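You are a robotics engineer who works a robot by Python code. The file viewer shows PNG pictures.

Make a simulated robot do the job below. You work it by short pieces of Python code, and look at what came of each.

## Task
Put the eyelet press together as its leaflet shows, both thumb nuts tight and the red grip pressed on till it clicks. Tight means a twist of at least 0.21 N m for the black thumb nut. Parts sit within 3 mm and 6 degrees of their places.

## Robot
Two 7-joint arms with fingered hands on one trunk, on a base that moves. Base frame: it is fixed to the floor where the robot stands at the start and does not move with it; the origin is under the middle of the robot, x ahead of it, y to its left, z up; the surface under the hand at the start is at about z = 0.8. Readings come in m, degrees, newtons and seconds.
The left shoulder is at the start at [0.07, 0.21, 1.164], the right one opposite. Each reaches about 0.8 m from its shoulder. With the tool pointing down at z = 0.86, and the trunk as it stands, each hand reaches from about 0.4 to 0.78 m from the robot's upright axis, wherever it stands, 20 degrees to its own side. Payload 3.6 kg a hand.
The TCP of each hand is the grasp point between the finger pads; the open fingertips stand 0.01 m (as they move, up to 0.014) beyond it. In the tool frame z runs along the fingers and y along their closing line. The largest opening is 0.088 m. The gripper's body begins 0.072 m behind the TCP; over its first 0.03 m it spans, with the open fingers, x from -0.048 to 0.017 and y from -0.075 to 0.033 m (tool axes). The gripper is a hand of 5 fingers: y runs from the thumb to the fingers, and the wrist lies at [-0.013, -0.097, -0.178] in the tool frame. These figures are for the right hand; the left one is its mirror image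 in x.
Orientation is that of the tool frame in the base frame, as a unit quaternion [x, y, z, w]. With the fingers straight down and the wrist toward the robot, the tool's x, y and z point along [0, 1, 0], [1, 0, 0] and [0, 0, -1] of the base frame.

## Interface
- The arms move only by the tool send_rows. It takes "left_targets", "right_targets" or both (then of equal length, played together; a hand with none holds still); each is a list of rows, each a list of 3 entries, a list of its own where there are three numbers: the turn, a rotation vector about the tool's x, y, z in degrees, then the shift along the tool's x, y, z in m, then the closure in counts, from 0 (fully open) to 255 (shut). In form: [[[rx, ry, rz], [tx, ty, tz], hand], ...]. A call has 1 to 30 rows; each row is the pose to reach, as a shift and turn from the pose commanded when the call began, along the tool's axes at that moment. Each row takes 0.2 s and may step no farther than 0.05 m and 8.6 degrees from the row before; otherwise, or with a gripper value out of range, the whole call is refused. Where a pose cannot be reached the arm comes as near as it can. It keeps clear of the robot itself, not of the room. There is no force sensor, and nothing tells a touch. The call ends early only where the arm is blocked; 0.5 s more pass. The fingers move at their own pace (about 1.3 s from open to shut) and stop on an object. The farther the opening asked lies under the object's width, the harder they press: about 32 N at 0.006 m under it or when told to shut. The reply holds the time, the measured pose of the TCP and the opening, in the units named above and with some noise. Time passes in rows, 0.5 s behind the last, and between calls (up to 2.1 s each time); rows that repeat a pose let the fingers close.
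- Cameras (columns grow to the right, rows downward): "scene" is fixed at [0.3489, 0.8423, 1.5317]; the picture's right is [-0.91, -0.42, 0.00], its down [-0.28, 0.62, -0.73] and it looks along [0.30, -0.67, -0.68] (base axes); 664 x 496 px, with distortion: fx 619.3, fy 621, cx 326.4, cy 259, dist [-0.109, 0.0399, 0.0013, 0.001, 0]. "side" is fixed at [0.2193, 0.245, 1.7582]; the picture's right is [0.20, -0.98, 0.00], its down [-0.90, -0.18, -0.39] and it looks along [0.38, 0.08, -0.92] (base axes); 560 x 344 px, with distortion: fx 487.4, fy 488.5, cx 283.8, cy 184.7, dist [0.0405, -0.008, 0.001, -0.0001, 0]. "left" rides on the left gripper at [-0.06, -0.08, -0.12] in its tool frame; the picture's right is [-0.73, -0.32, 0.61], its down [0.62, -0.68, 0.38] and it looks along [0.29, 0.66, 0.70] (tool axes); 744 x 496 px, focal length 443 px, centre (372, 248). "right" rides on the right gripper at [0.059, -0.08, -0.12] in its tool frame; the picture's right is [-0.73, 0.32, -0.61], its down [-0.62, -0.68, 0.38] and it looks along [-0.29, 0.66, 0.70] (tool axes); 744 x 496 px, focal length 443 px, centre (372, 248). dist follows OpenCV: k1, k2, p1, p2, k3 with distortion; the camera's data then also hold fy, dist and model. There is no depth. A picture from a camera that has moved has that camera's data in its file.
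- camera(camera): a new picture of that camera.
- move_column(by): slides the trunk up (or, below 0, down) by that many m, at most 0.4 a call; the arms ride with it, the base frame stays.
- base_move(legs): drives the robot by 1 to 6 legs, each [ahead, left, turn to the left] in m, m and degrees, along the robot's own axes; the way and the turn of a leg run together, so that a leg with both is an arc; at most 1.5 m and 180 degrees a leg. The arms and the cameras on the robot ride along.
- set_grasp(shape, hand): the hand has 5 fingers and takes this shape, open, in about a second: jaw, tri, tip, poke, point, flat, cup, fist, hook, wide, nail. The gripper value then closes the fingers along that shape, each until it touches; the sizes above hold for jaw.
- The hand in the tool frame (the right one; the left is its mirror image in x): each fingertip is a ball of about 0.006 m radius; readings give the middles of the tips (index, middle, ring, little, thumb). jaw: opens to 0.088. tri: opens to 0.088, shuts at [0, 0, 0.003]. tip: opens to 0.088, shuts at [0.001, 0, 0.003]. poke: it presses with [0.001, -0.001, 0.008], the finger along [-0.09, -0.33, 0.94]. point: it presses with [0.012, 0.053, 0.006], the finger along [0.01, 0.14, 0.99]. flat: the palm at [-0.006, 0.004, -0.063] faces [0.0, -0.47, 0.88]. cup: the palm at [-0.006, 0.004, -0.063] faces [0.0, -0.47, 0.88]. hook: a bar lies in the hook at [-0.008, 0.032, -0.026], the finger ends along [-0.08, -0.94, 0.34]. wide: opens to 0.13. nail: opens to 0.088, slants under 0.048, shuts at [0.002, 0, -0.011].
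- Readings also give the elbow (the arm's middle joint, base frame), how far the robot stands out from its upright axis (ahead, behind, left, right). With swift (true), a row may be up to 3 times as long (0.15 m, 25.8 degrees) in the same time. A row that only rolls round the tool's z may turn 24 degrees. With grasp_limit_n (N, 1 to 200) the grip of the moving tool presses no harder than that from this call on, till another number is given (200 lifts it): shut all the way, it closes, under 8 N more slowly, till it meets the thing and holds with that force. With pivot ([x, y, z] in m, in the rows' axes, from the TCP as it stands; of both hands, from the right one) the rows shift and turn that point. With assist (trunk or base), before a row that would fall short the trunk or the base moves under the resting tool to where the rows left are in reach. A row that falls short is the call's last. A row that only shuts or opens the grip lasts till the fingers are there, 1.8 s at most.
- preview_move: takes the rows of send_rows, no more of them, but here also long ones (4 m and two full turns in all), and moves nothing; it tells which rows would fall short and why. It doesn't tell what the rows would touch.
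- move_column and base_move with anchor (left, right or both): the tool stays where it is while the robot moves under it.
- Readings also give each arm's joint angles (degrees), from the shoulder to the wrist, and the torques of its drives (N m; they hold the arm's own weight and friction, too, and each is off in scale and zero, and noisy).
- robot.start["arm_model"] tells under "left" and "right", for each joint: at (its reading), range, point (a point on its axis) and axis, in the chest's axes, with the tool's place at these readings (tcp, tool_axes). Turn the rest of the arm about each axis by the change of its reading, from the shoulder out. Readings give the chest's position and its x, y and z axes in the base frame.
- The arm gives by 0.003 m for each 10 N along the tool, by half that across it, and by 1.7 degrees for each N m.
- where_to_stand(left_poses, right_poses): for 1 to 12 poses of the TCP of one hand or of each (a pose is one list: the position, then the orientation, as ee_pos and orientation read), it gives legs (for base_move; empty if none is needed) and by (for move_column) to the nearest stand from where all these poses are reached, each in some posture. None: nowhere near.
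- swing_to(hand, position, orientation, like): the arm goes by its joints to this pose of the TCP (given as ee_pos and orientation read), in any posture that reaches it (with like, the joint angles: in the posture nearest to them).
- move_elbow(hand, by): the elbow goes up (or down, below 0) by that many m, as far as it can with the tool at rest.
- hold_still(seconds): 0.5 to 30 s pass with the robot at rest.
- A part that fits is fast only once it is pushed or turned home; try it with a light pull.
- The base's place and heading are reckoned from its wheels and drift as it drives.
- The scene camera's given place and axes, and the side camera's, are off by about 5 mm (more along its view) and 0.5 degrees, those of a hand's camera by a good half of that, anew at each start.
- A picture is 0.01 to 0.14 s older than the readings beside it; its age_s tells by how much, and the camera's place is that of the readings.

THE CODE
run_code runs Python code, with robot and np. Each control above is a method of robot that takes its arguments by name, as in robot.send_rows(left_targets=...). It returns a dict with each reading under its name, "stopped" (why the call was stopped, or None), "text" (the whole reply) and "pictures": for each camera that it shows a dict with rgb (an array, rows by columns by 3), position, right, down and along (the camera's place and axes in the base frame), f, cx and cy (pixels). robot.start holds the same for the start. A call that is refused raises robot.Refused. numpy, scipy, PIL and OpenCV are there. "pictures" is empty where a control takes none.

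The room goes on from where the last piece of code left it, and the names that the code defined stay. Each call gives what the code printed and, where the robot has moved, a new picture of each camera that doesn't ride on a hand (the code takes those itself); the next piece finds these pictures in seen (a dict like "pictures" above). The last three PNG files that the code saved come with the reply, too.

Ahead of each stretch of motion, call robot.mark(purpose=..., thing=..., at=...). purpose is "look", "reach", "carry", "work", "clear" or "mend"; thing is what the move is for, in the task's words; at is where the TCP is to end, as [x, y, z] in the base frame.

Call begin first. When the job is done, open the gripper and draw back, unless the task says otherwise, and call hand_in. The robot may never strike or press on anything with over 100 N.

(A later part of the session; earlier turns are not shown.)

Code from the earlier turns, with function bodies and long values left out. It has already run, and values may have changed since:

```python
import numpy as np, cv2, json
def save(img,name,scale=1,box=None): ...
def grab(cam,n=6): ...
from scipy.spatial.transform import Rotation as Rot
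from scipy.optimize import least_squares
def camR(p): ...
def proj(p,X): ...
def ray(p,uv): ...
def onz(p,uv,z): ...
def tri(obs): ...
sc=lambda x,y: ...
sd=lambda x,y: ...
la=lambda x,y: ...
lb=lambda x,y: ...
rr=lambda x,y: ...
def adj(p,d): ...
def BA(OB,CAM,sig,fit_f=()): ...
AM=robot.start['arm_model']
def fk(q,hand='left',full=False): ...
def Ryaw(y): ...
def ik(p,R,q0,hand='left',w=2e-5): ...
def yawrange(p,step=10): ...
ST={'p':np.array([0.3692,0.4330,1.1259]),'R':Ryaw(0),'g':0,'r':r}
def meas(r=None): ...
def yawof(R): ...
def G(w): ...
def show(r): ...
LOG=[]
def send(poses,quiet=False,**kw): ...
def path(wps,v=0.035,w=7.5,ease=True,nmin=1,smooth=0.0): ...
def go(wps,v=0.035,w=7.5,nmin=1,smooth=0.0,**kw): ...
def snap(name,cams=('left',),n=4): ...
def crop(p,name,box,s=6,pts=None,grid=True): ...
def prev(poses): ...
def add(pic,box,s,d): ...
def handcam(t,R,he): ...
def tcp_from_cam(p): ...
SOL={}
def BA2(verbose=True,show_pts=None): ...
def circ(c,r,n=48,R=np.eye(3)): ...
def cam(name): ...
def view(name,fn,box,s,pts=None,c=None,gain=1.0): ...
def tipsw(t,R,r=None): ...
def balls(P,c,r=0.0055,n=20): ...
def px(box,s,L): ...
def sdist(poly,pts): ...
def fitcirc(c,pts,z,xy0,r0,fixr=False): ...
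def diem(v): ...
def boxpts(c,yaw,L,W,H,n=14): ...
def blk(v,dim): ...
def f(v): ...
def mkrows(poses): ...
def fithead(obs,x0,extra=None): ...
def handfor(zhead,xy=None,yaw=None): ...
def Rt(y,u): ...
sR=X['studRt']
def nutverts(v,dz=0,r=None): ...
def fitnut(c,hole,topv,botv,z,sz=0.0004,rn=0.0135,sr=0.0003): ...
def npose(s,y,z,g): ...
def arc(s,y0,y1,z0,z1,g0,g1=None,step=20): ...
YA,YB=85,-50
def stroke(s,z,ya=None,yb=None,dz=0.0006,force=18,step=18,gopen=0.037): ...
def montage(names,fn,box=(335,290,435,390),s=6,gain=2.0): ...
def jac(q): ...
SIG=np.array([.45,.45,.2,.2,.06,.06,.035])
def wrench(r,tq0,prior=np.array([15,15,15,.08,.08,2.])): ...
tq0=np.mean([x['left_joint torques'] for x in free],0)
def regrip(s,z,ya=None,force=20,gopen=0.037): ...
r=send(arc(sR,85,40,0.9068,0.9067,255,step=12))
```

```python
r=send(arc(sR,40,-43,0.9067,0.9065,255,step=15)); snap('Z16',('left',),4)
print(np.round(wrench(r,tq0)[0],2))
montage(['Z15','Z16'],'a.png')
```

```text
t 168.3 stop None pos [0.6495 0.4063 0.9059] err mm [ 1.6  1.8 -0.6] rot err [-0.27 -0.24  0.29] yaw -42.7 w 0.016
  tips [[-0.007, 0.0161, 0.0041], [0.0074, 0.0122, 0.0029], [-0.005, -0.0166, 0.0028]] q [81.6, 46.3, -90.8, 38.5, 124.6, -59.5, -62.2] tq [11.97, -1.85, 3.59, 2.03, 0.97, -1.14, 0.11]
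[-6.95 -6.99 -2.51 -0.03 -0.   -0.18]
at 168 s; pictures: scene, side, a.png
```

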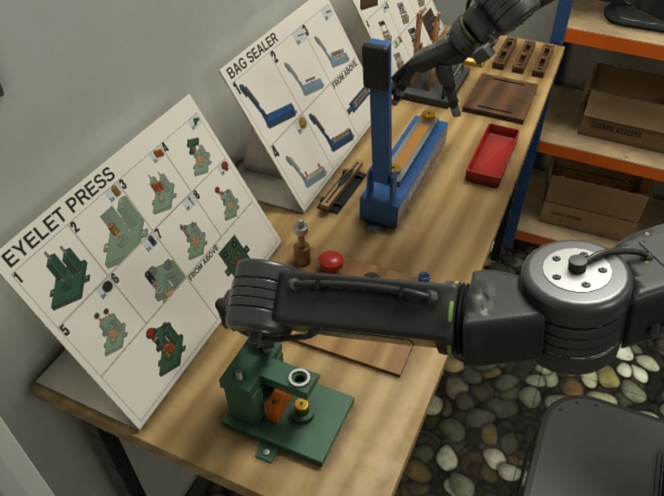

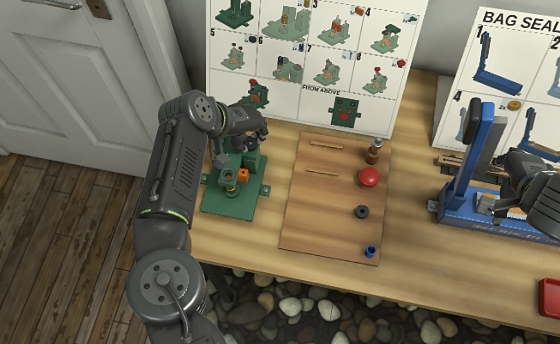

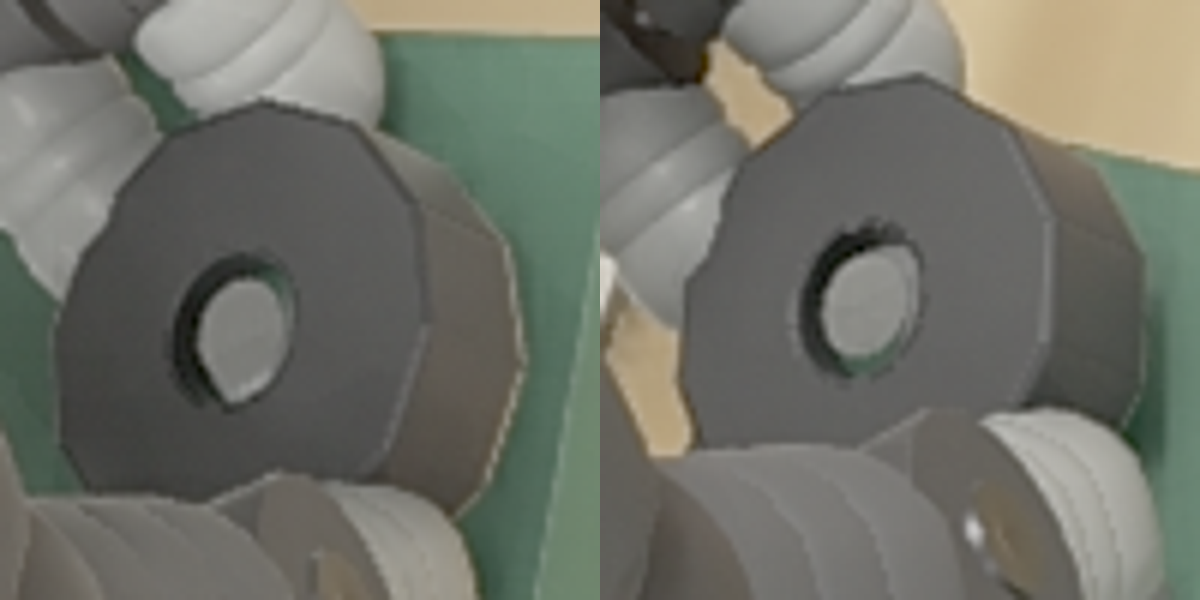

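```python
r0=regrip(sR,0.9062,ya=0,force=32); snap('Z17',('left',),4)
r=send(arc(sR,0,-43,0.9062,0.9062,255,step=8)); snap('Z18',('left',),4)
print(np.round(wrench(r,tq0)[0],2))
montage(['Z16','Z17','Z18'],'a.png',box=(330,280,440,400),s=5.5)
```

```text
t 172.0 stop None pos [0.6471 0.4044 0.9053] err mm [-1.3 -0.5 -0.9] rot err [ 0.08 -0.08 -0.16] yaw -0.2 w 0.0205
  tips [[-0.0075, 0.0157, 0.0032], [0.0078, 0.0151, 0.003], [0.0004, -0.0172, 0.0025]] q [98.4, 54.0, -120.4, 69.1, 91.1, -33.8, 19.5] tq [14.12, -1.45, 5.92, -2.6, -0.35, 0.69, 0.06]
t 174.1 stop None pos [0.6472 0.4042 0.905 ] err mm [-0.7 -0.3 -1.2] rot err [-0.2   0.16  0.54] yaw -42.5 w 0.0161
  tips [[-0.0098, 0.0135, 0.0035], [0.0088, 0.013, 0.0018], [-0.005, -0.0151, 0.002]] q [82.2, 46.4, -92.7, 38.9, 125.8, -59.2, -61.9] tq [16.05, -0.8, 4.78, 0.55, 0.71, 0.49, -0.14]
[-0.11 -2.85  0.38  0.01  0.01 -0.25]
at 174 s; pictures: scene, side, a.png
```

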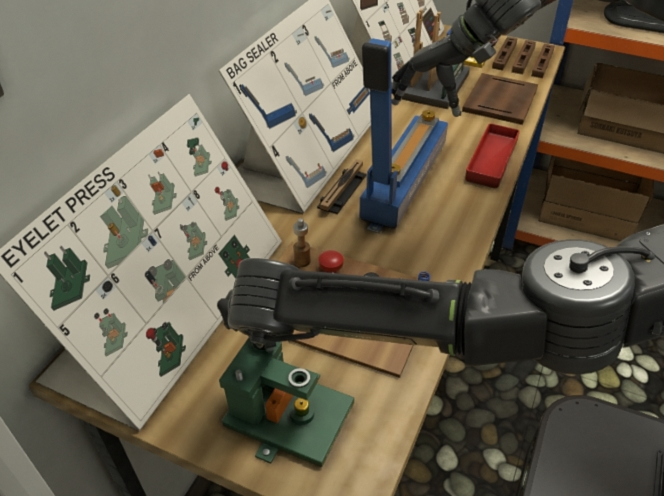

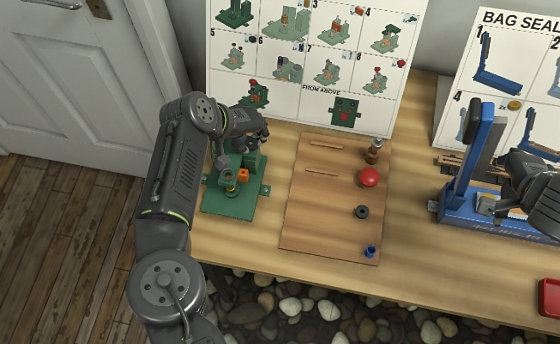

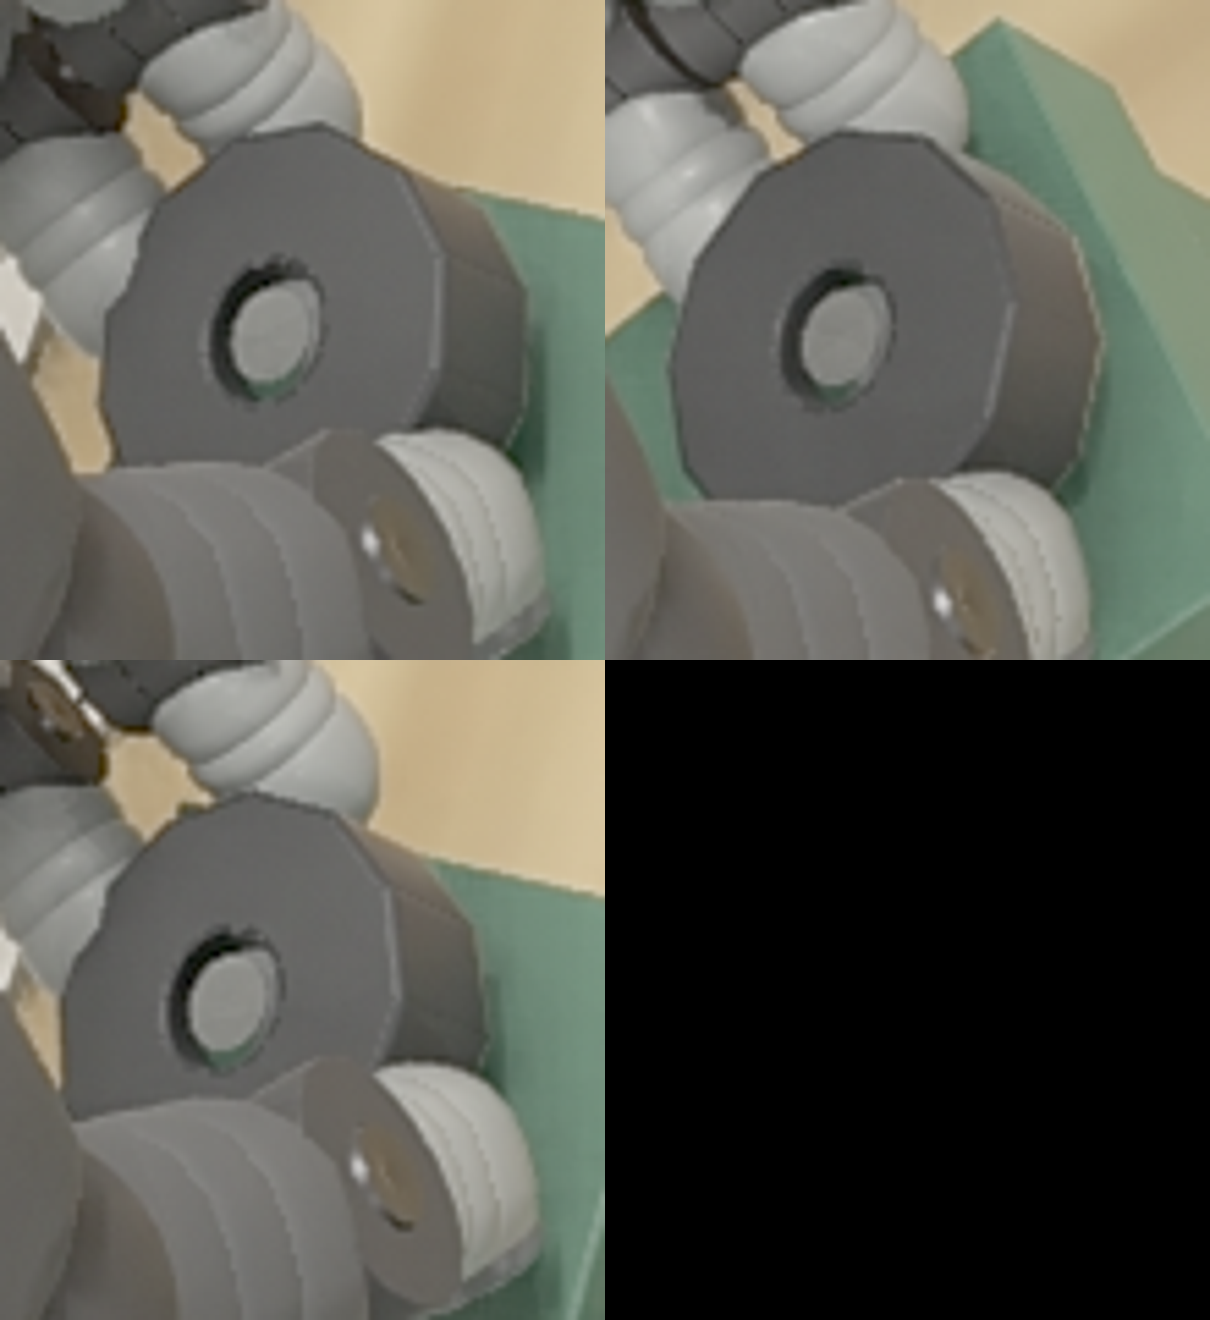

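```python
r0=regrip(sR,0.9062,ya=25,force=200); snap('Z19',('left',),4)
r=send(arc(sR,25,-43,0.9062,0.9062,255,step=8)); snap('Z20',('left',),4)
print(np.round(wrench(r,tq0)[0],2))
montage(['Z18','Z19','Z20'],'a.png',box=(330,280,440,400),s=5.5)
```

```text
t 177.8 stop None pos [0.6482 0.4058 0.9056] err mm [-0.3  0.5 -0.6] rot err [ 0.1  -0.06 -0.09] yaw 24.9 w 0.0191
  tips [[-0.0067, 0.0146, 0.0031], [0.0072, 0.0149, 0.0027], [-0.0008, -0.0164, 0.002]] q [100.7, 50.7, -123.7, 73.6, 68.7, -44.7, 63.6] tq [14.29, -0.23, 5.13, -1.79, -0.42, -0.05, 0.01]
t 180.5 stop None pos [0.6529 0.4056 0.9068] err mm [5.  1.1 0.6] rot err [-0.28 -0.5   0.13] yaw -42.9 w 0.0052
  tips [[-0.0097, 0.012, 0.0041], [0.0089, 0.006, 0.0017], [-0.0185, -0.0018, -0.0016]] q [81.6, 46.6, -90.4, 39.0, 124.5, -59.5, -62.3] tq [12.66, 2.35, 2.93, 1.78, 0.65, -2.7, 0.48]
[-18.08  -5.43   2.57   0.06   0.01   0.14]
at 180 s; pictures: scene, side, a.png
```

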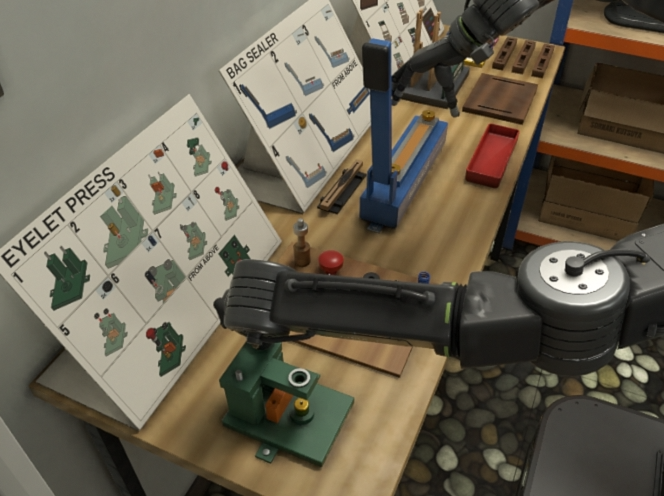

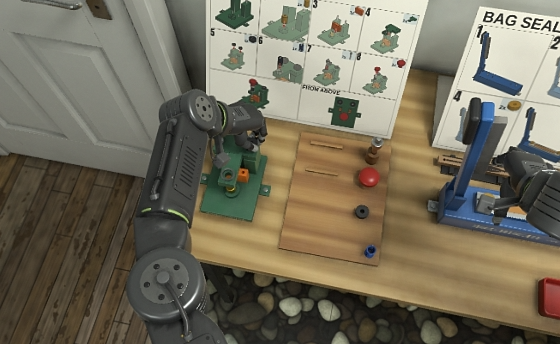

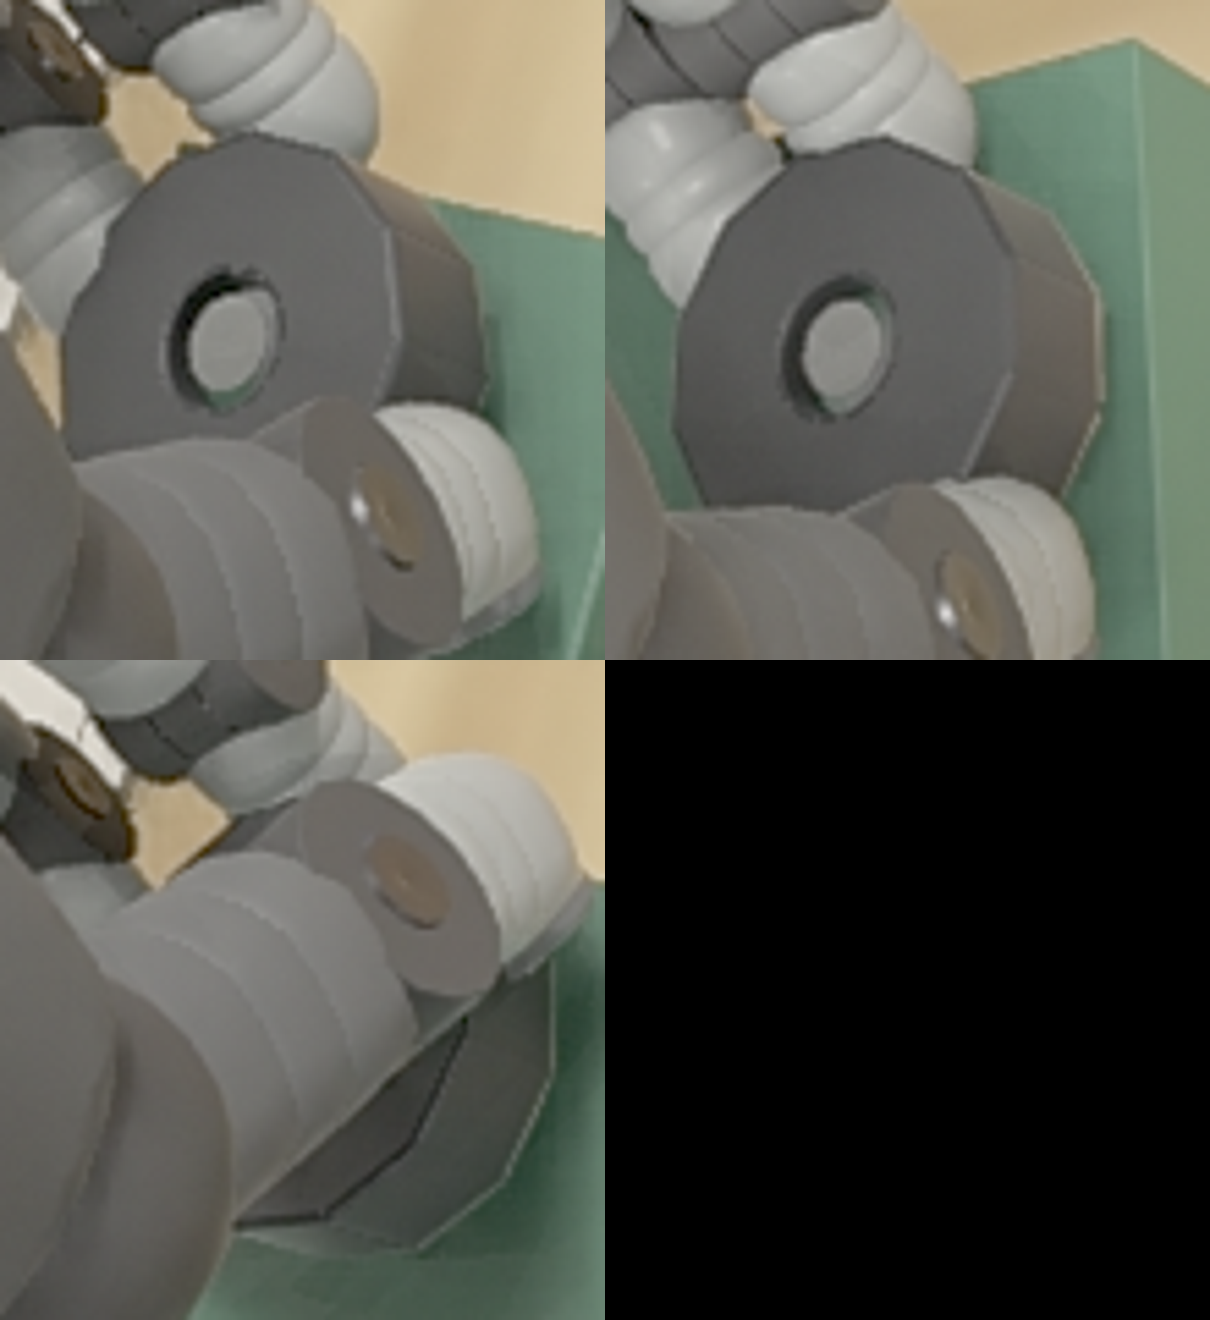

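```python
r=send([(ST['p'].copy(),ST['R'].copy(),G(0.042))],grasp_limit_n=20); snap('Z21',('left',),4)
print(np.round(wrench(r,tq0)[0],2))
montage(['Z18','Z21'],'a.png',box=(330,280,440,400),s=6)
```

```text
t 182.3 stop None pos [0.6472 0.4051 0.9066] err mm [-0.7  0.6  0.4] rot err [-0.21 -0.09  0.13] yaw -42.9 w 0.0431
  tips [[-0.0078, 0.0268, 0.0034], [0.0065, 0.0264, 0.004], [-0.0005, -0.0282, 0.0021]] q [81.7, 46.7, -90.7, 39.2, 124.2, -59.8, -61.8] tq [14.67, 1.43, 4.13, -0.25, 0.41, 0.17, 0.07]
[-3.22 -1.26  0.05 -0.02 -0.01  0.02]
at 182 s; pictures: scene, side, a.png
```

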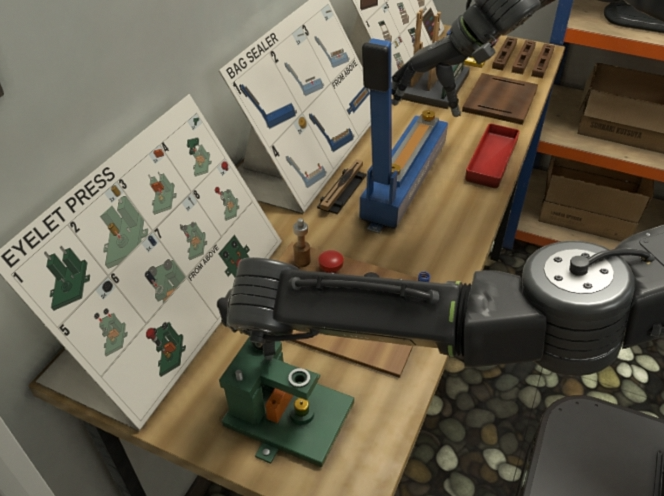

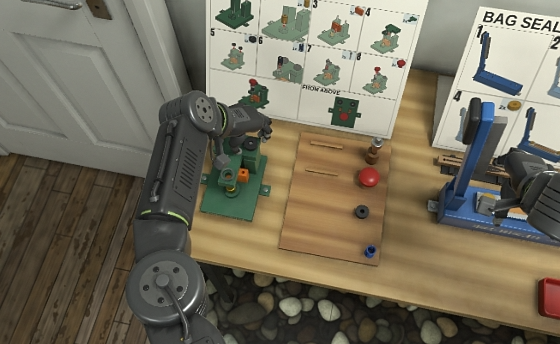

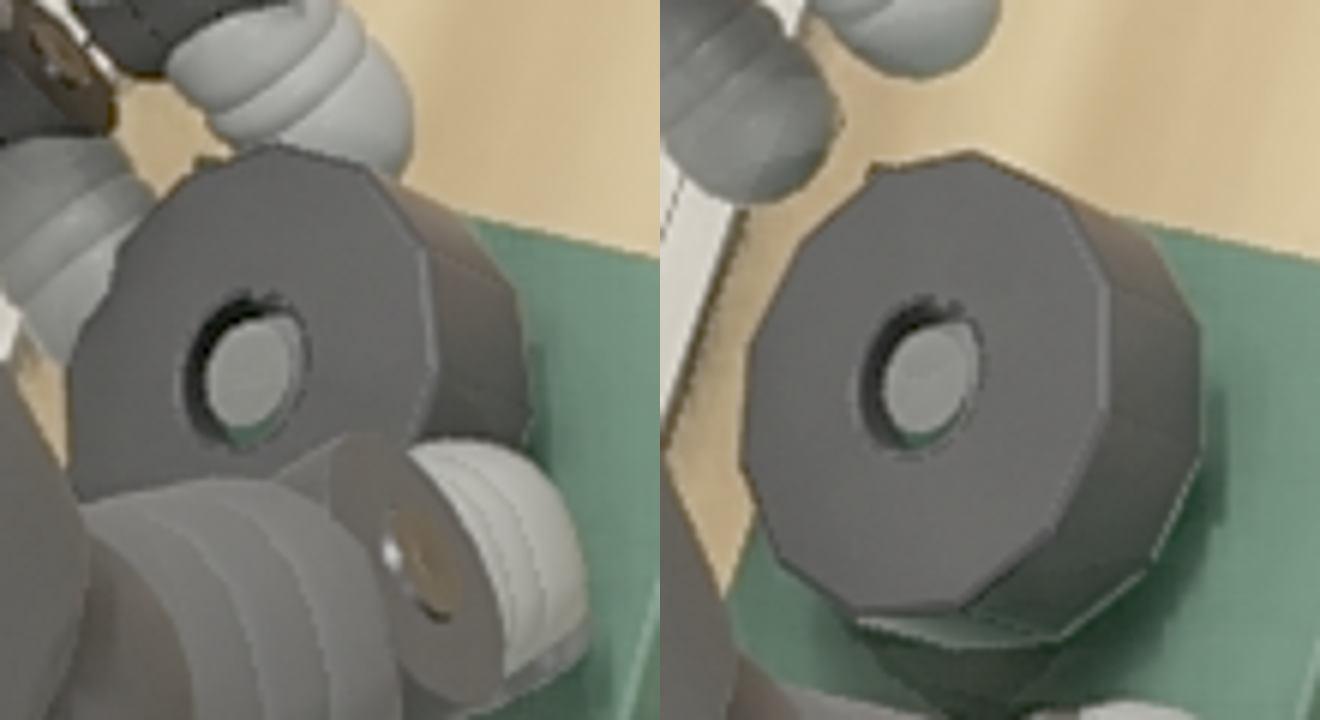

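```python
def regrip2(s,z,ya,force,gopen=0.037):
    rows=arc(s,yawof(ST['R']),ya,ST['p'][2],z,G(gopen),step=22); rows+=[(rows[-1][0],rows[-1][1],255)]
    return send(rows,grasp_limit_n=force)
r0=regrip2(sR,0.9062,-8,32); snap('Z22',('left',),4)
r=send(arc(sR,-8,-43,0.9062,0.9062,255,step=8)); snap('Z23',('left',),4)
print(np.round(wrench(r,tq0)[0],2))
montage(['Z21','Z22','Z23'],'a.png',box=(330,280,440,400),s=5.5)
```

```text
t 184.6 stop None pos [0.6481 0.4057 0.9063] err mm [-0.2  0.9  0.1] rot err [0.09 0.08 0.13] yaw -7.9 w 0.0175
  tips [[-0.0073, 0.0146, 0.0026], [0.006, 0.014, 0.002], [-0.0002, -0.0165, 0.0031]] q [92.6, 55.0, -110.8, 65.7, 97.8, -36.5, 2.0] tq [13.84, -0.97, 5.55, -0.3, 0.14, 0.64, 0.15]
t 186.5 stop None pos [0.6455 0.4071 0.9062] err mm [-2.4  2.6  0. ] rot err [-0.21 -0.09  0.18] yaw -42.8 w 0.014
  tips [[-0.012, 0.0132, 0.0033], [0.0125, 0.0119, 0.0018], [-0.0077, -0.0104, 0.0004]] q [80.8, 46.4, -89.6, 38.5, 123.6, -60.0, -62.1] tq [15.97, -3.1, 6.0, 1.41, 1.46, 1.53, 0.15]
[ 5.85 -6.1  -1.14 -0.04 -0.02  0.1 ]
at 186 s; pictures: scene, side, a.png
```

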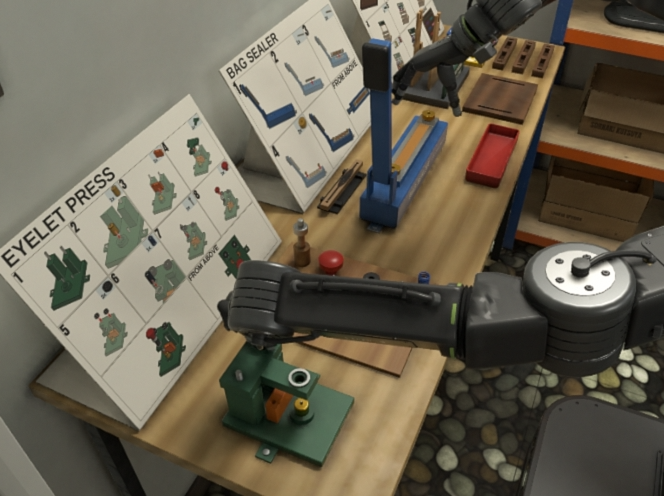

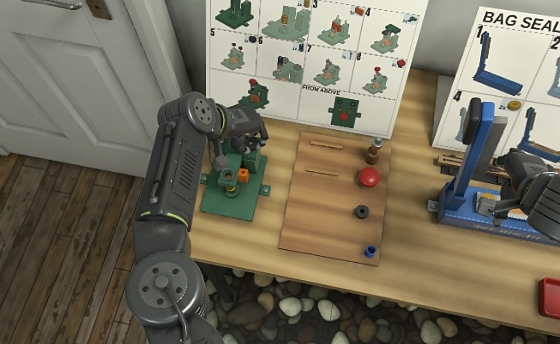

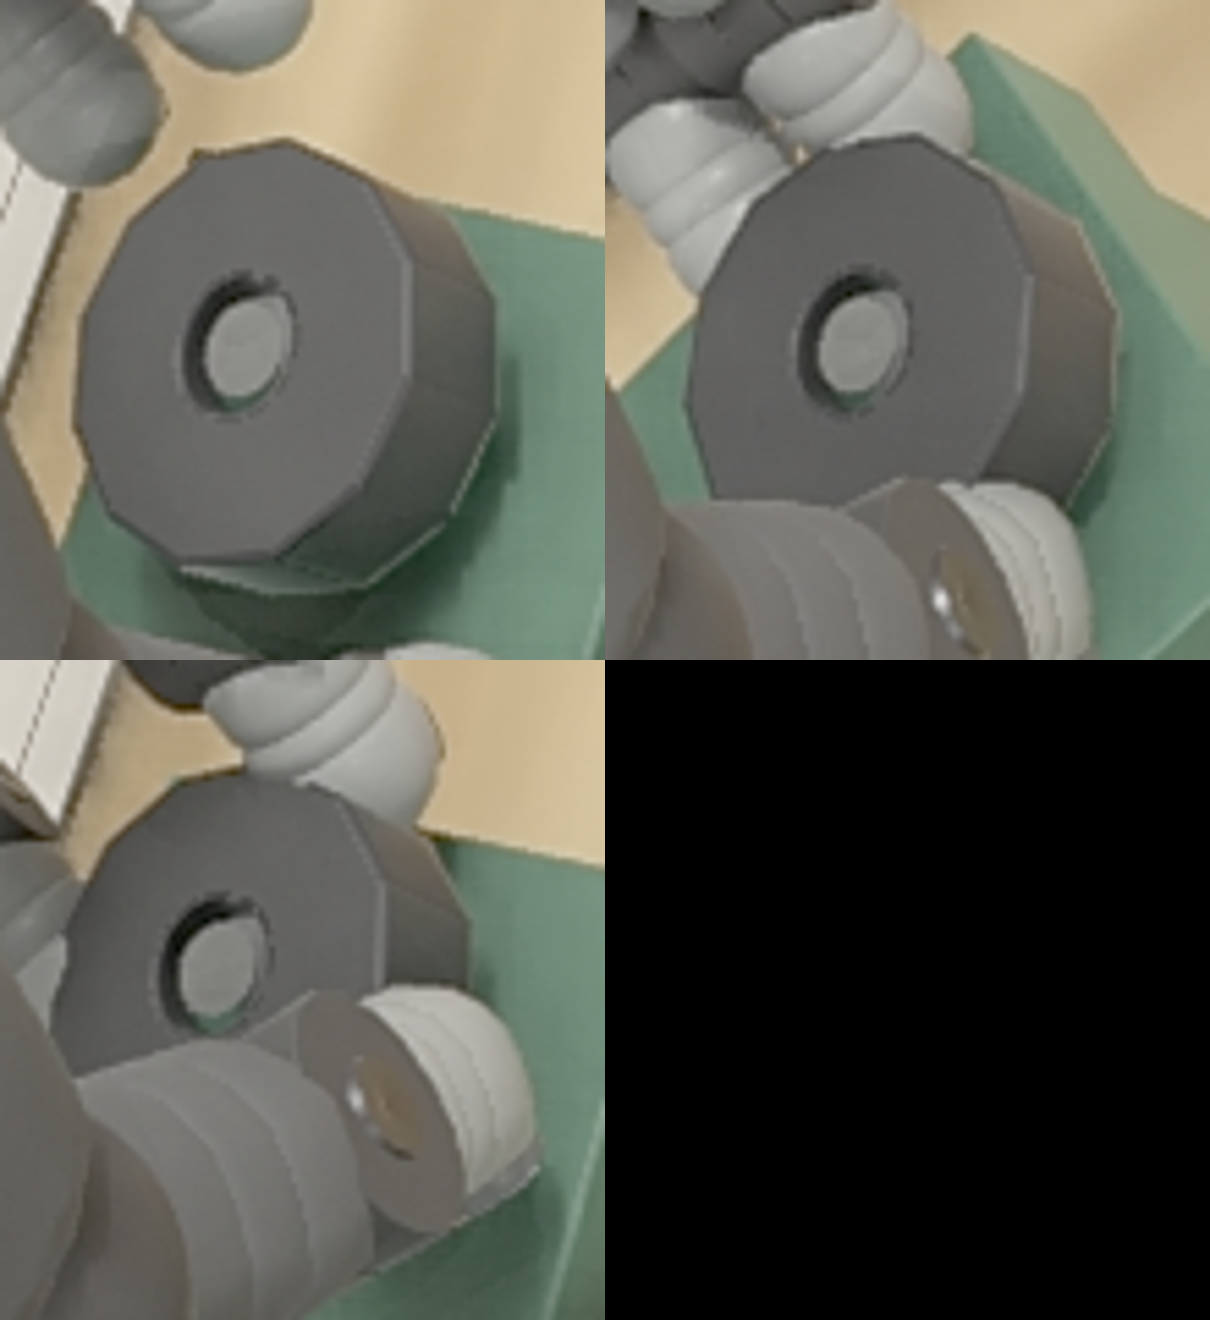

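```python
def frames(q):
    m=AM['left']; R=np.eye(3); t=np.zeros(3); out=[]
    for i in range(7):
        a=np.array(m['axis'][i]); a/=np.linalg.norm(a); p=np.array(m['point'][i])
        A=R@a; P=R@p+t
        Ri=Rot.from_rotvec(a*np.radians(q[i]-m['at'][i])).as_matrix(); t=R@(p-Ri@p)+t; R=R@Ri
        out.append((A,P,R.copy()))
    return out
def greg(q):
    F=frames(q); Y=np.zeros((7,21))
    for j in range(7):
        for i in range(j,7): Y[j,3*i:3*i+3]=np.cross(F[j][0],F[i][2].T)[:,2]*9.81
    return Y
for i,l in enumerate(LOG): print(i,l[2]['clock'],l[2]['left_gripper_width'],round(yawof(l[1])),np.round(l[0],3),l[2]['left_joint torques'])
```

```text
0 3.5 0.0501 0 [0.562 0.35  0.972] [10.36, 6.91, 5.1, -2.27, -0.25, 0.37, 0.13]
1 9.6 0.0393 0 [0.69  0.286 0.85 ] [14.56, 1.89, 5.04, 1.62, -0.24, 0.48, 0.14]
2 12.2 0.013 0 [0.691 0.286 0.828] [15.4, 2.94, 5.03, 1.97, -0.16, 0.46, 0.09]
3 16.0 0.0115 80 [0.578 0.436 0.856] [13.51, -1.03, 4.95, -1.39, -0.58, -0.19, 0.14]
4 17.7 0.0105 80 [0.578 0.436 0.834] [12.04, -0.01, 4.06, -0.93, -0.21, -0.15, 0.09]
5 19.4 0.03 80 [0.578 0.436 0.834] [13.72, -0.24, 4.5, -1.23, -0.43, -0.29, 0.1]
6 23.7 0.0797 -19 [0.524 0.172 0.872] [11.53, -0.54, 5.9, 0.48, -0.36, 0.1, 0.12]
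7 33.5 0.0466 -18 [0.524 0.173 0.836] [12.54, -0.46, 5.53, 0.51, -0.26, 0.16, 0.09]
8 38.5 0.0466 90 [0.608 0.437 0.865] [15.2, 0.04, 3.72, -1.82, -0.55, -0.21, 0.14]
9 40.1 0.0466 90 [0.61  0.437 0.852] [14.83, -0.11, 3.69, -1.56, -0.44, -0.18, 0.13]
10 41.6 0.0462 90 [0.61  0.437 0.84 ] [12.62, -0.3, 3.43, -1.06, 0.14, -0.17, 0.01]
11 42.4 0.056 90 [0.61  0.437 0.841] [14.94, 0.28, 3.46, -1.67, -0.44, -0.26, 0.13]
12 48.5 0.0781 -92 [0.583 0.247 0.855] [14.69, 0.66, 4.75, -0.14, 0.41, -0.09, 0.06]
13 58.5 0.0361 -92 [0.585 0.246 0.819] [14.57, 2.16, 4.11, 0.04, 0.26, -0.05, 0.1]
14 59.9 0.0178 -92 [0.585 0.246 0.825] [15.76, 1.03, 4.93, -0.08, 0.59, -0.19, 0.1]
15 61.0 0.0171 -92 [0.585 0.246 0.845] [16.27, 1.61, 5.46, 0.06, 0.7, -0.2, 0.18]
16 67.3 0.0348 91 [0.608 0.431 0.928] [15.03, -2.72, 4.99, -2.67, -0.78, -0.32, 0.16]
17 68.8 0.0348 85 [0.606 0.431 0.924] [14.97, -2.31, 5.04, -1.87, -0.87, -0.29, 0.19]
18 70.5 0.0161 85 [0.606 0.431 0.913] [13.35, -2.13, 5.12, -1.85, -0.67, -0.31, 0.06]
19 71.8 0.0161 85 [0.605 0.431 0.919] [14.74, -2.05, 5.31, -1.63, -0.72, -0.45, 0.1]
20 73.3 0.0161 86 [0.605 0.431 0.913] [13.78, -2.9, 5.12, -1.89, -0.71, -0.36, 0.17]
21 75.4 0.0162 86 [0.606 0.431 0.888] [12.39, -2.01, 4.36, -1.46, -0.35, -0.29, 0.07]
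22 76.3 0.0423 86 [0.606 0.431 0.889] [13.2, -2.12, 4.56, -1.6, -0.56, -0.32, 0.12]
23 80.3 0.0447 15 [0.693 0.223 0.85 ] [15.85, -0.59, 4.47, -1.9, -0.4, 0.21, 0.13]
24 83.4 0.0193 15 [0.694 0.224 0.822] [16.52, 0.05, 4.23, -1.7, -0.3, 0.11, 0.1]
25 87.1 0.0189 85 [0.648 0.406 0.93 ] [15.98, -0.55, 3.52, -2.23, -0.5, -0.17, 0.1]
26 88.8 0.0186 85 [0.648 0.406 0.92 ] [15.8, -1.04, 3.45, -2.46, -0.54, -0.11, 0.12]
27 89.9 0.0185 85 [0.648 0.406 0.916] [15.53, -0.78, 3.41, -2.52, -0.5, -0.3, 0.04]
28 90.9 0.018 85 [0.648 0.406 0.914] [15.32, 0.69, 2.89, -2.84, -0.66, -0.53, 0.01]
29 92.0 0.0185 85 [0.648 0.406 0.91 ] [12.41, -0.58, 2.66, -1.54, 0.11, -0.3, -0.01]
30 94.7 0.019 -45 [0.648 0.404 0.911] [14.16, 1.87, 3.73, -1.16, -0.09, 0.93, -0.14]
31 101.0 0.0179 -50 [0.648 0.404 0.91 ] [15.69, 0.41, 3.04, 0.15, 0.46, 0.34, 0.09]
32 107.5 0.017 -50 [0.648 0.404 0.91 ] [14.84, -1.76, 3.95, 1.6, 1.24, 0.12, 0.13]
33 113.8 0.0193 -43 [0.648 0.404 0.91 ] [15.52, 0.61, 5.15, -0.52, 0.48, 1.23, -0.07]
34 120.0 0.0189 -43 [0.648 0.404 0.909] [15.57, 1.86, 4.87, -1.21, 0.25, 0.88, -0.06]
35 126.3 0.0169 -43 [0.648 0.404 0.909] [15.03, 1.03, 4.03, -0.41, 0.21, 0.4, 0.02]
36 133.1 0.0175 -43 [0.648 0.404 0.909] [15.83, 2.57, 4.09, -0.52, 0.11, 0.85, 0.0]
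37 139.1 0.014 -43 [0.648 0.404 0.909] [15.62, 2.48, 4.9, -1.33, 0.18, 0.72, -0.05]
38 145.6 0.0156 -43 [0.648 0.404 0.908] [17.2, 2.81, 5.48, -1.7, 0.18, 1.51, -0.15]
39 151.9 0.0165 -43 [0.648 0.404 0.908] [14.64, 2.32, 4.01, -1.44, -0.13, 1.06, -0.15]
40 159.0 0.0169 -43 [0.648 0.404 0.907] [15.74, 1.36, 4.73, 0.76, 0.83, -0.17, 0.2]
41 164.5 0.0176 85 [0.648 0.406 0.907] [15.78, -1.37, 3.77, -2.19, -0.5, 0.12, 0.08]
42 166.2 0.0161 40 [0.648 0.406 0.907] [14.54, -3.54, 6.41, -0.26, -0.24, 1.2, 0.2]
43 168.3 0.016 -43 [0.648 0.404 0.906] [11.97, -1.85, 3.59, 2.03, 0.97, -1.14, 0.11]
44 172.0 0.0205 0 [0.648 0.405 0.906] [14.12, -1.45, 5.92, -2.6, -0.35, 0.69, 0.06]
45 174.1 0.0161 -43 [0.648 0.404 0.906] [16.05, -0.8, 4.78, 0.55, 0.71, 0.49, -0.14]
46 177.8 0.0191 25 [0.648 0.405 0.906] [14.29, -0.23, 5.13, -1.79, -0.42, -0.05, 0.01]
47 180.5 0.0052 -43 [0.648 0.404 0.906] [12.66, 2.35, 2.93, 1.78, 0.65, -2.7, 0.48]
48 182.3 0.0431 -43 [0.648 0.404 0.906] [14.67, 1.43, 4.13, -0.25, 0.41, 0.17, 0.07]
49 184.6 0.0175 -8 [0.648 0.405 0.906] [13.84, -0.97, 5.55, -0.3, 0.14, 0.64, 0.15]
50 186.5 0.014 -43 [0.648 0.404 0.906] [15.97, -3.1, 6.0, 1.41, 1.46, 1.53, 0.15]
at 186 s; pictures: none, as the robot has not moved
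```

```python
FREE=[0,1,2,3,5,6,7,8,9,11,12,22,23,24,25,26,48]
FR=[robot.start]+[LOG[i][2] for i in FREE]
def fitgrav(FR):
    Ys=[greg(x['left_joint angles']) for x in FR]; T=np.array([x['left_joint torques'] for x in FR])
    def f(v): return np.r_[((np.array([Y@v[:21] for Y in Ys])*(1+v[21:28])+v[28:35]-T)/SIG).ravel(),v[21:28]/0.05,v[:21]/1.0,v[28:35]/(3*SIG)]
    s=least_squares(f,np.zeros(35)); return s.x,np.array([Y@s.x[:21] for Y in Ys])*(1+s.x[21:28])+s.x[28:35]-T
GV,res=fitgrav(FR); print(res.std(0),GV[21:28],GV[28:])
def grav(r): return greg(r['left_joint angles'])@GV[:21]*(1+GV[21:28])+GV[28:35]
def wr(r): return wrench(r,grav(r))[0]
for i in range(25,51):
    p,R,x=LOG[i]; pm,Rm=meas(x); print(i,np.round(wr(x),2),'yaw err',round(np.degrees(Rot.from_matrix(Rm@R.T).as_rotvec())[2],2))
```

```text
[0.2561 0.3347 0.1013 0.1829 0.0449 0.0418 0.0243] [-0.0286  0.0189  0.0021  0.0026  0.0037  0.0021  0.0007] [-0.031  -0.0398  0.1395  0.1763  0.0095  0.0494  0.0707]
25 [-0.22 -0.02  0.21 -0.02 -0.   -0.01] yaw err -0.16
26 [ 0.37  0.09  0.03 -0.01  0.01  0.01] yaw err -0.16
27 [-0.74  0.19  0.38 -0.02  0.02 -0.04] yaw err -0.16
28 [-1.51  1.82  0.13 -0.05  0.02 -0.06] yaw err -0.16
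29 [-1.42 -0.12 -4.95 -0.03  0.02 -0.02] yaw err -0.16
30 [ 3.92  3.   -1.93 -0.03 -0.   -0.13] yaw err 0.18
31 [ 1.62 -0.04 -0.31  0.02  0.02  0.01] yaw err -0.01
32 [ 2.5  -4.23 -0.72 -0.04 -0.02 -0.06] yaw err -0.01
33 [ 5.63  1.01  0.26 -0.05 -0.01 -0.11] yaw err 0.13
34 [ 2.99  2.54  1.47 -0.05 -0.01 -0.1 ] yaw err 0.03
35 [ 1.27  0.95 -0.05  0.02  0.02 -0.06] yaw err 0.03
36 [ 2.75  2.24  0.32  0.02 -0.   -0.01] yaw err -0.23
37 [ 1.79  3.01  2.22 -0.05 -0.01 -0.1 ] yaw err -0.08
38 [ 5.41  4.32  3.17 -0.05 -0.01 -0.12] yaw err 0.13
39 [ 4.18  3.63 -1.16 -0.03 -0.   -0.12] yaw err -0.08
40 [-2.01 -1.6   2.88 -0.01 -0.02  0.01] yaw err 0.03
41 [ 1.27 -0.2  -0.32 -0.03  0.03 -0.05] yaw err 0.19
42 [ 3.81 -3.5  -1.13 -0.02 -0.02 -0.1 ] yaw err -0.16
43 [-3.78 -5.35 -2.06 -0.04 -0.   -0.25] yaw err 0.29
44 [ 1.74  1.82  1.18 -0.01  0.04 -0.02] yaw err -0.16
45 [ 3.1  -1.34  0.74  0.01  0.01 -0.32] yaw err 0.54
46 [-2.28  1.22  1.87 -0.04 -0.01 -0.08] yaw err -0.09
47 [-14.92  -3.76   2.99   0.05   0.01   0.07] yaw err 0.13
48 [-0.05  0.39  0.47 -0.03 -0.01 -0.05] yaw err 0.13
49 [ 0.62 -1.15 -0.24 -0.01 -0.02 -0.  ] yaw err 0.13
50 [ 9.07 -4.41 -0.69 -0.05 -0.01  0.04] yaw err 0.18
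at 186 s; pictures: none, as the robot has not moved
```

```python
snap('AA',('scene','side'),6)
X=SOL['X']; nB=X['nutB']; sp=X['spr']; rd=X['red']; print(nB,sp,rd)
MM=[circ(nB,0.0135,24),circ(nB,0.004,12),circ(sp,0.0095,24),circ(np.r_[sp[:2],0.808],0.0095,24),circ(rd-[0,0,0.002],0.021,24)]
view('AAd','a.png',(345,160,395,265),11,MM)
view('P','b.png',(300,150,420,270),8,MM,gain=1.6)
view('H','c.png',(430,245,560,360),9,MM,gain=1.3)
```

```text
[0.5849 0.1634 0.8236] [0.5051 0.1371 0.8368] [0.658  0.1601 0.8349]
at 186 s; pictures: a.png, b.png, c.png
```

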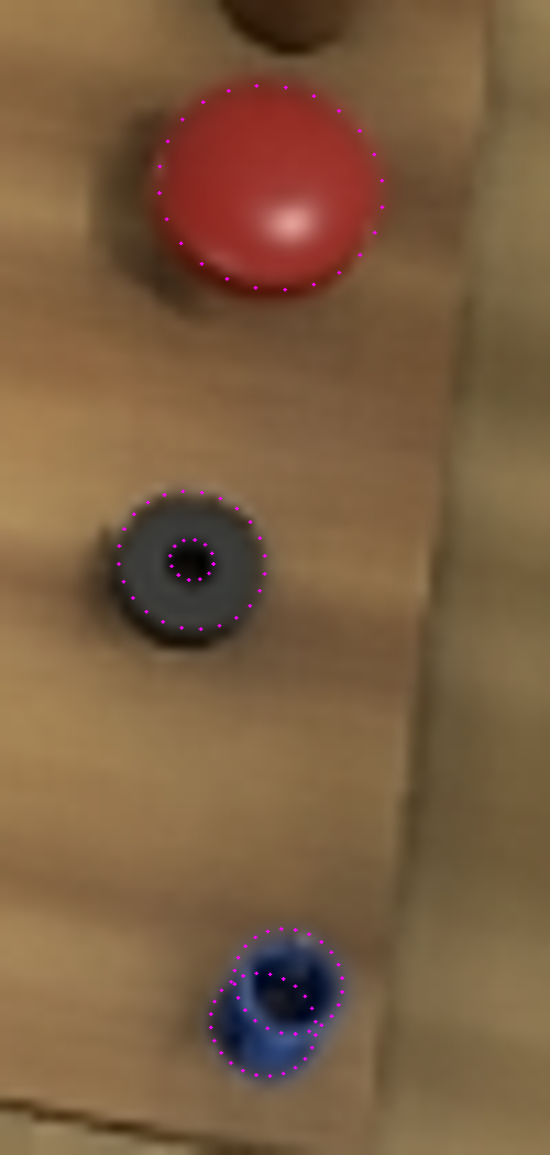

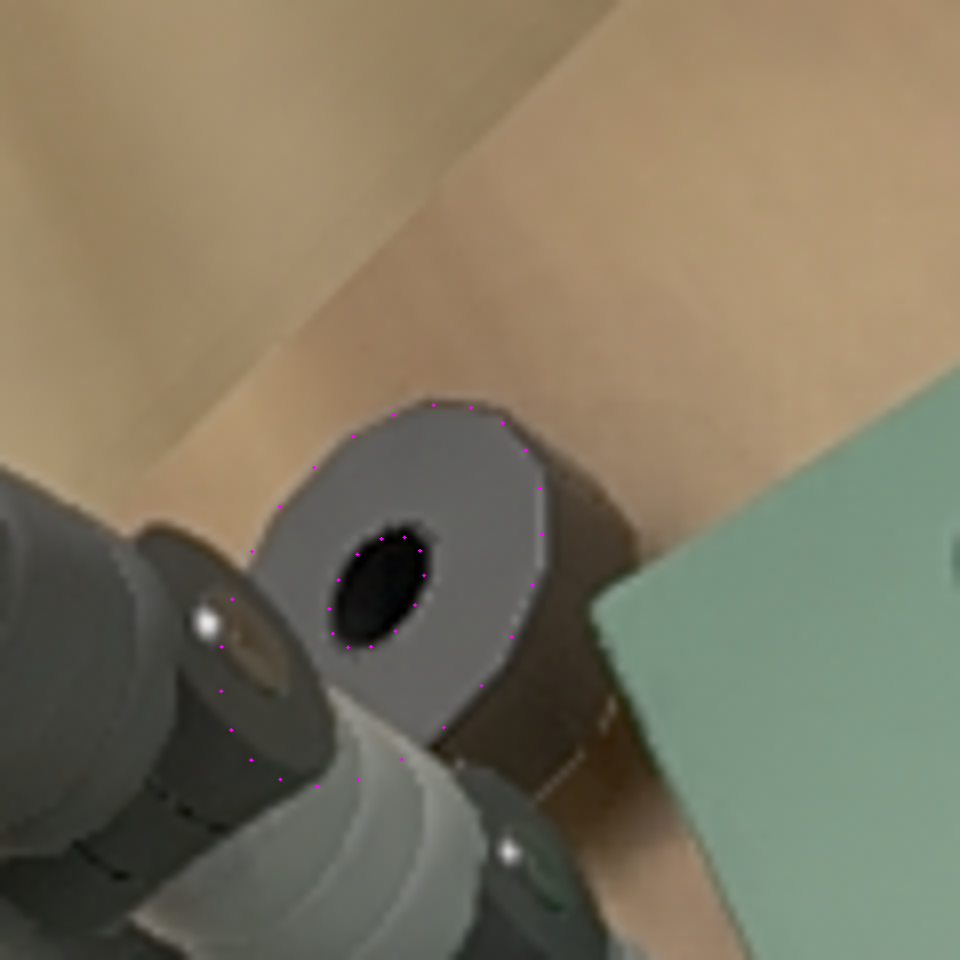

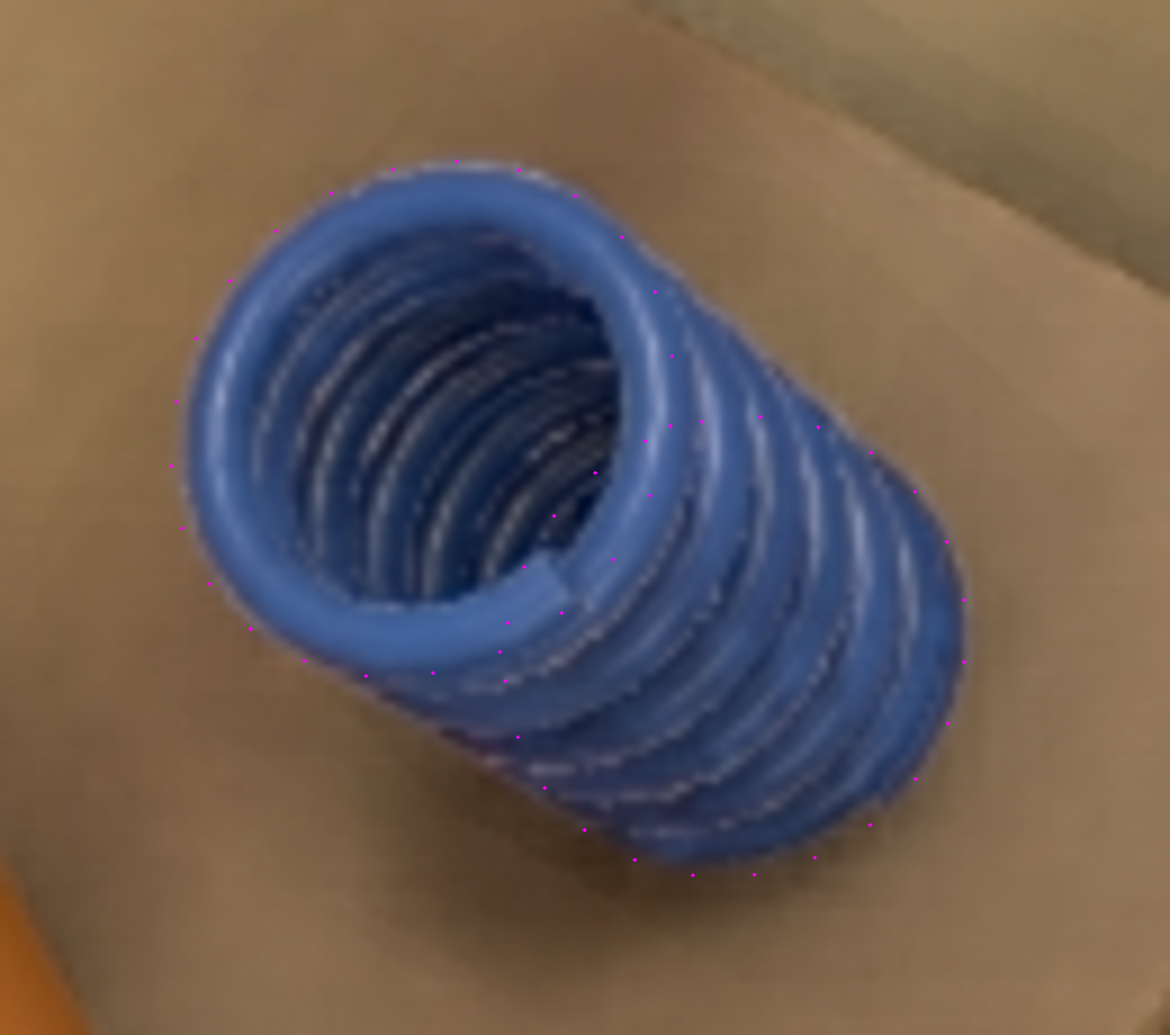

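```python
robot.mark(purpose='clear',thing='first thumb nut',at=[0.645,0.40,0.94])
r=send([(ST['p'].copy(),ST['R'].copy(),G(0.044))],grasp_limit_n=12)
snap('AB',('left',),4)
R=Ryaw(10); pg=np.r_[nB[:2],0.8215]+R@[0,0.0004,0]
p=ST['p'].copy()
wps=[(p+[-0.002,-0.003,0.035],Ryaw(-40),G(0.044),0.018),([0.60,0.26,0.925],Ryaw(-5),G(0.044)),(pg+[0,0.003,0.05],R,G(0.042)),(pg+[0,0,0.02],R,G(0.04),0.014),(pg,R,G(0.038),0.006)]
rows=path(wps,smooth=0.7); rows+=[(pg,R,255)]; print(len(rows))
pv=robot.preview_move(left_targets=mkrows(rows)); print(pv['text'][:100])
if 'every row' in pv['text']:
    robot.mark(purpose='reach',thing='second thumb nut',at=pg.tolist())
    r=send(rows,grasp_limit_n=12)
    snap('AC',('left',))
    view('AC','a.png',(300,240,480,440),6,[circ(nB,0.0135),circ(nB-[0,0,0.010],0.0135),circ(nB,0.004,16)],gain=1.8)
    montage(['Z21','AB'],'b.png',box=(330,280,440,400),s=6)
```

```text
t 187.7 stop None pos [0.6465 0.4039 0.9063] err mm [-1.4 -0.6  0.1] rot err [-0.11 -0.05  0.03] yaw -43.0 w 0.044
  tips [[-0.0074, 0.0279, 0.0029], [0.0074, 0.028, 0.0024], [0.0011, -0.0297, 0.0024]] q [80.9, 46.1, -89.5, 38.2, 123.6, -60.2, -62.2] tq [14.9, 1.48, 3.99, 0.05, 0.38, 0.15, 0.09]
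18
every row is in reach
left fingertips at the last pose, as now bent (base frame): [[0.614, 0.162, 0.
t 193.4 stop None pos [0.5847 0.1622 0.8217] err mm [-0.5 -1.3  0.2] rot err [-0.24 -0.1  -0.18] yaw 9.8 w 0.0218
  tips [[-0.0067, 0.017, 0.0029], [0.0077, 0.0186, 0.0027], [-0.0015, -0.0151, 0.0023]] q [88.7, 35.5, -118.2, 95.3, 42.3, -56.1, 94.6] tq [14.04, 0.0, 5.52, 0.03, -0.43, -0.05, 0.1]
at 193 s; pictures: scene, side, a.png, b.png
```

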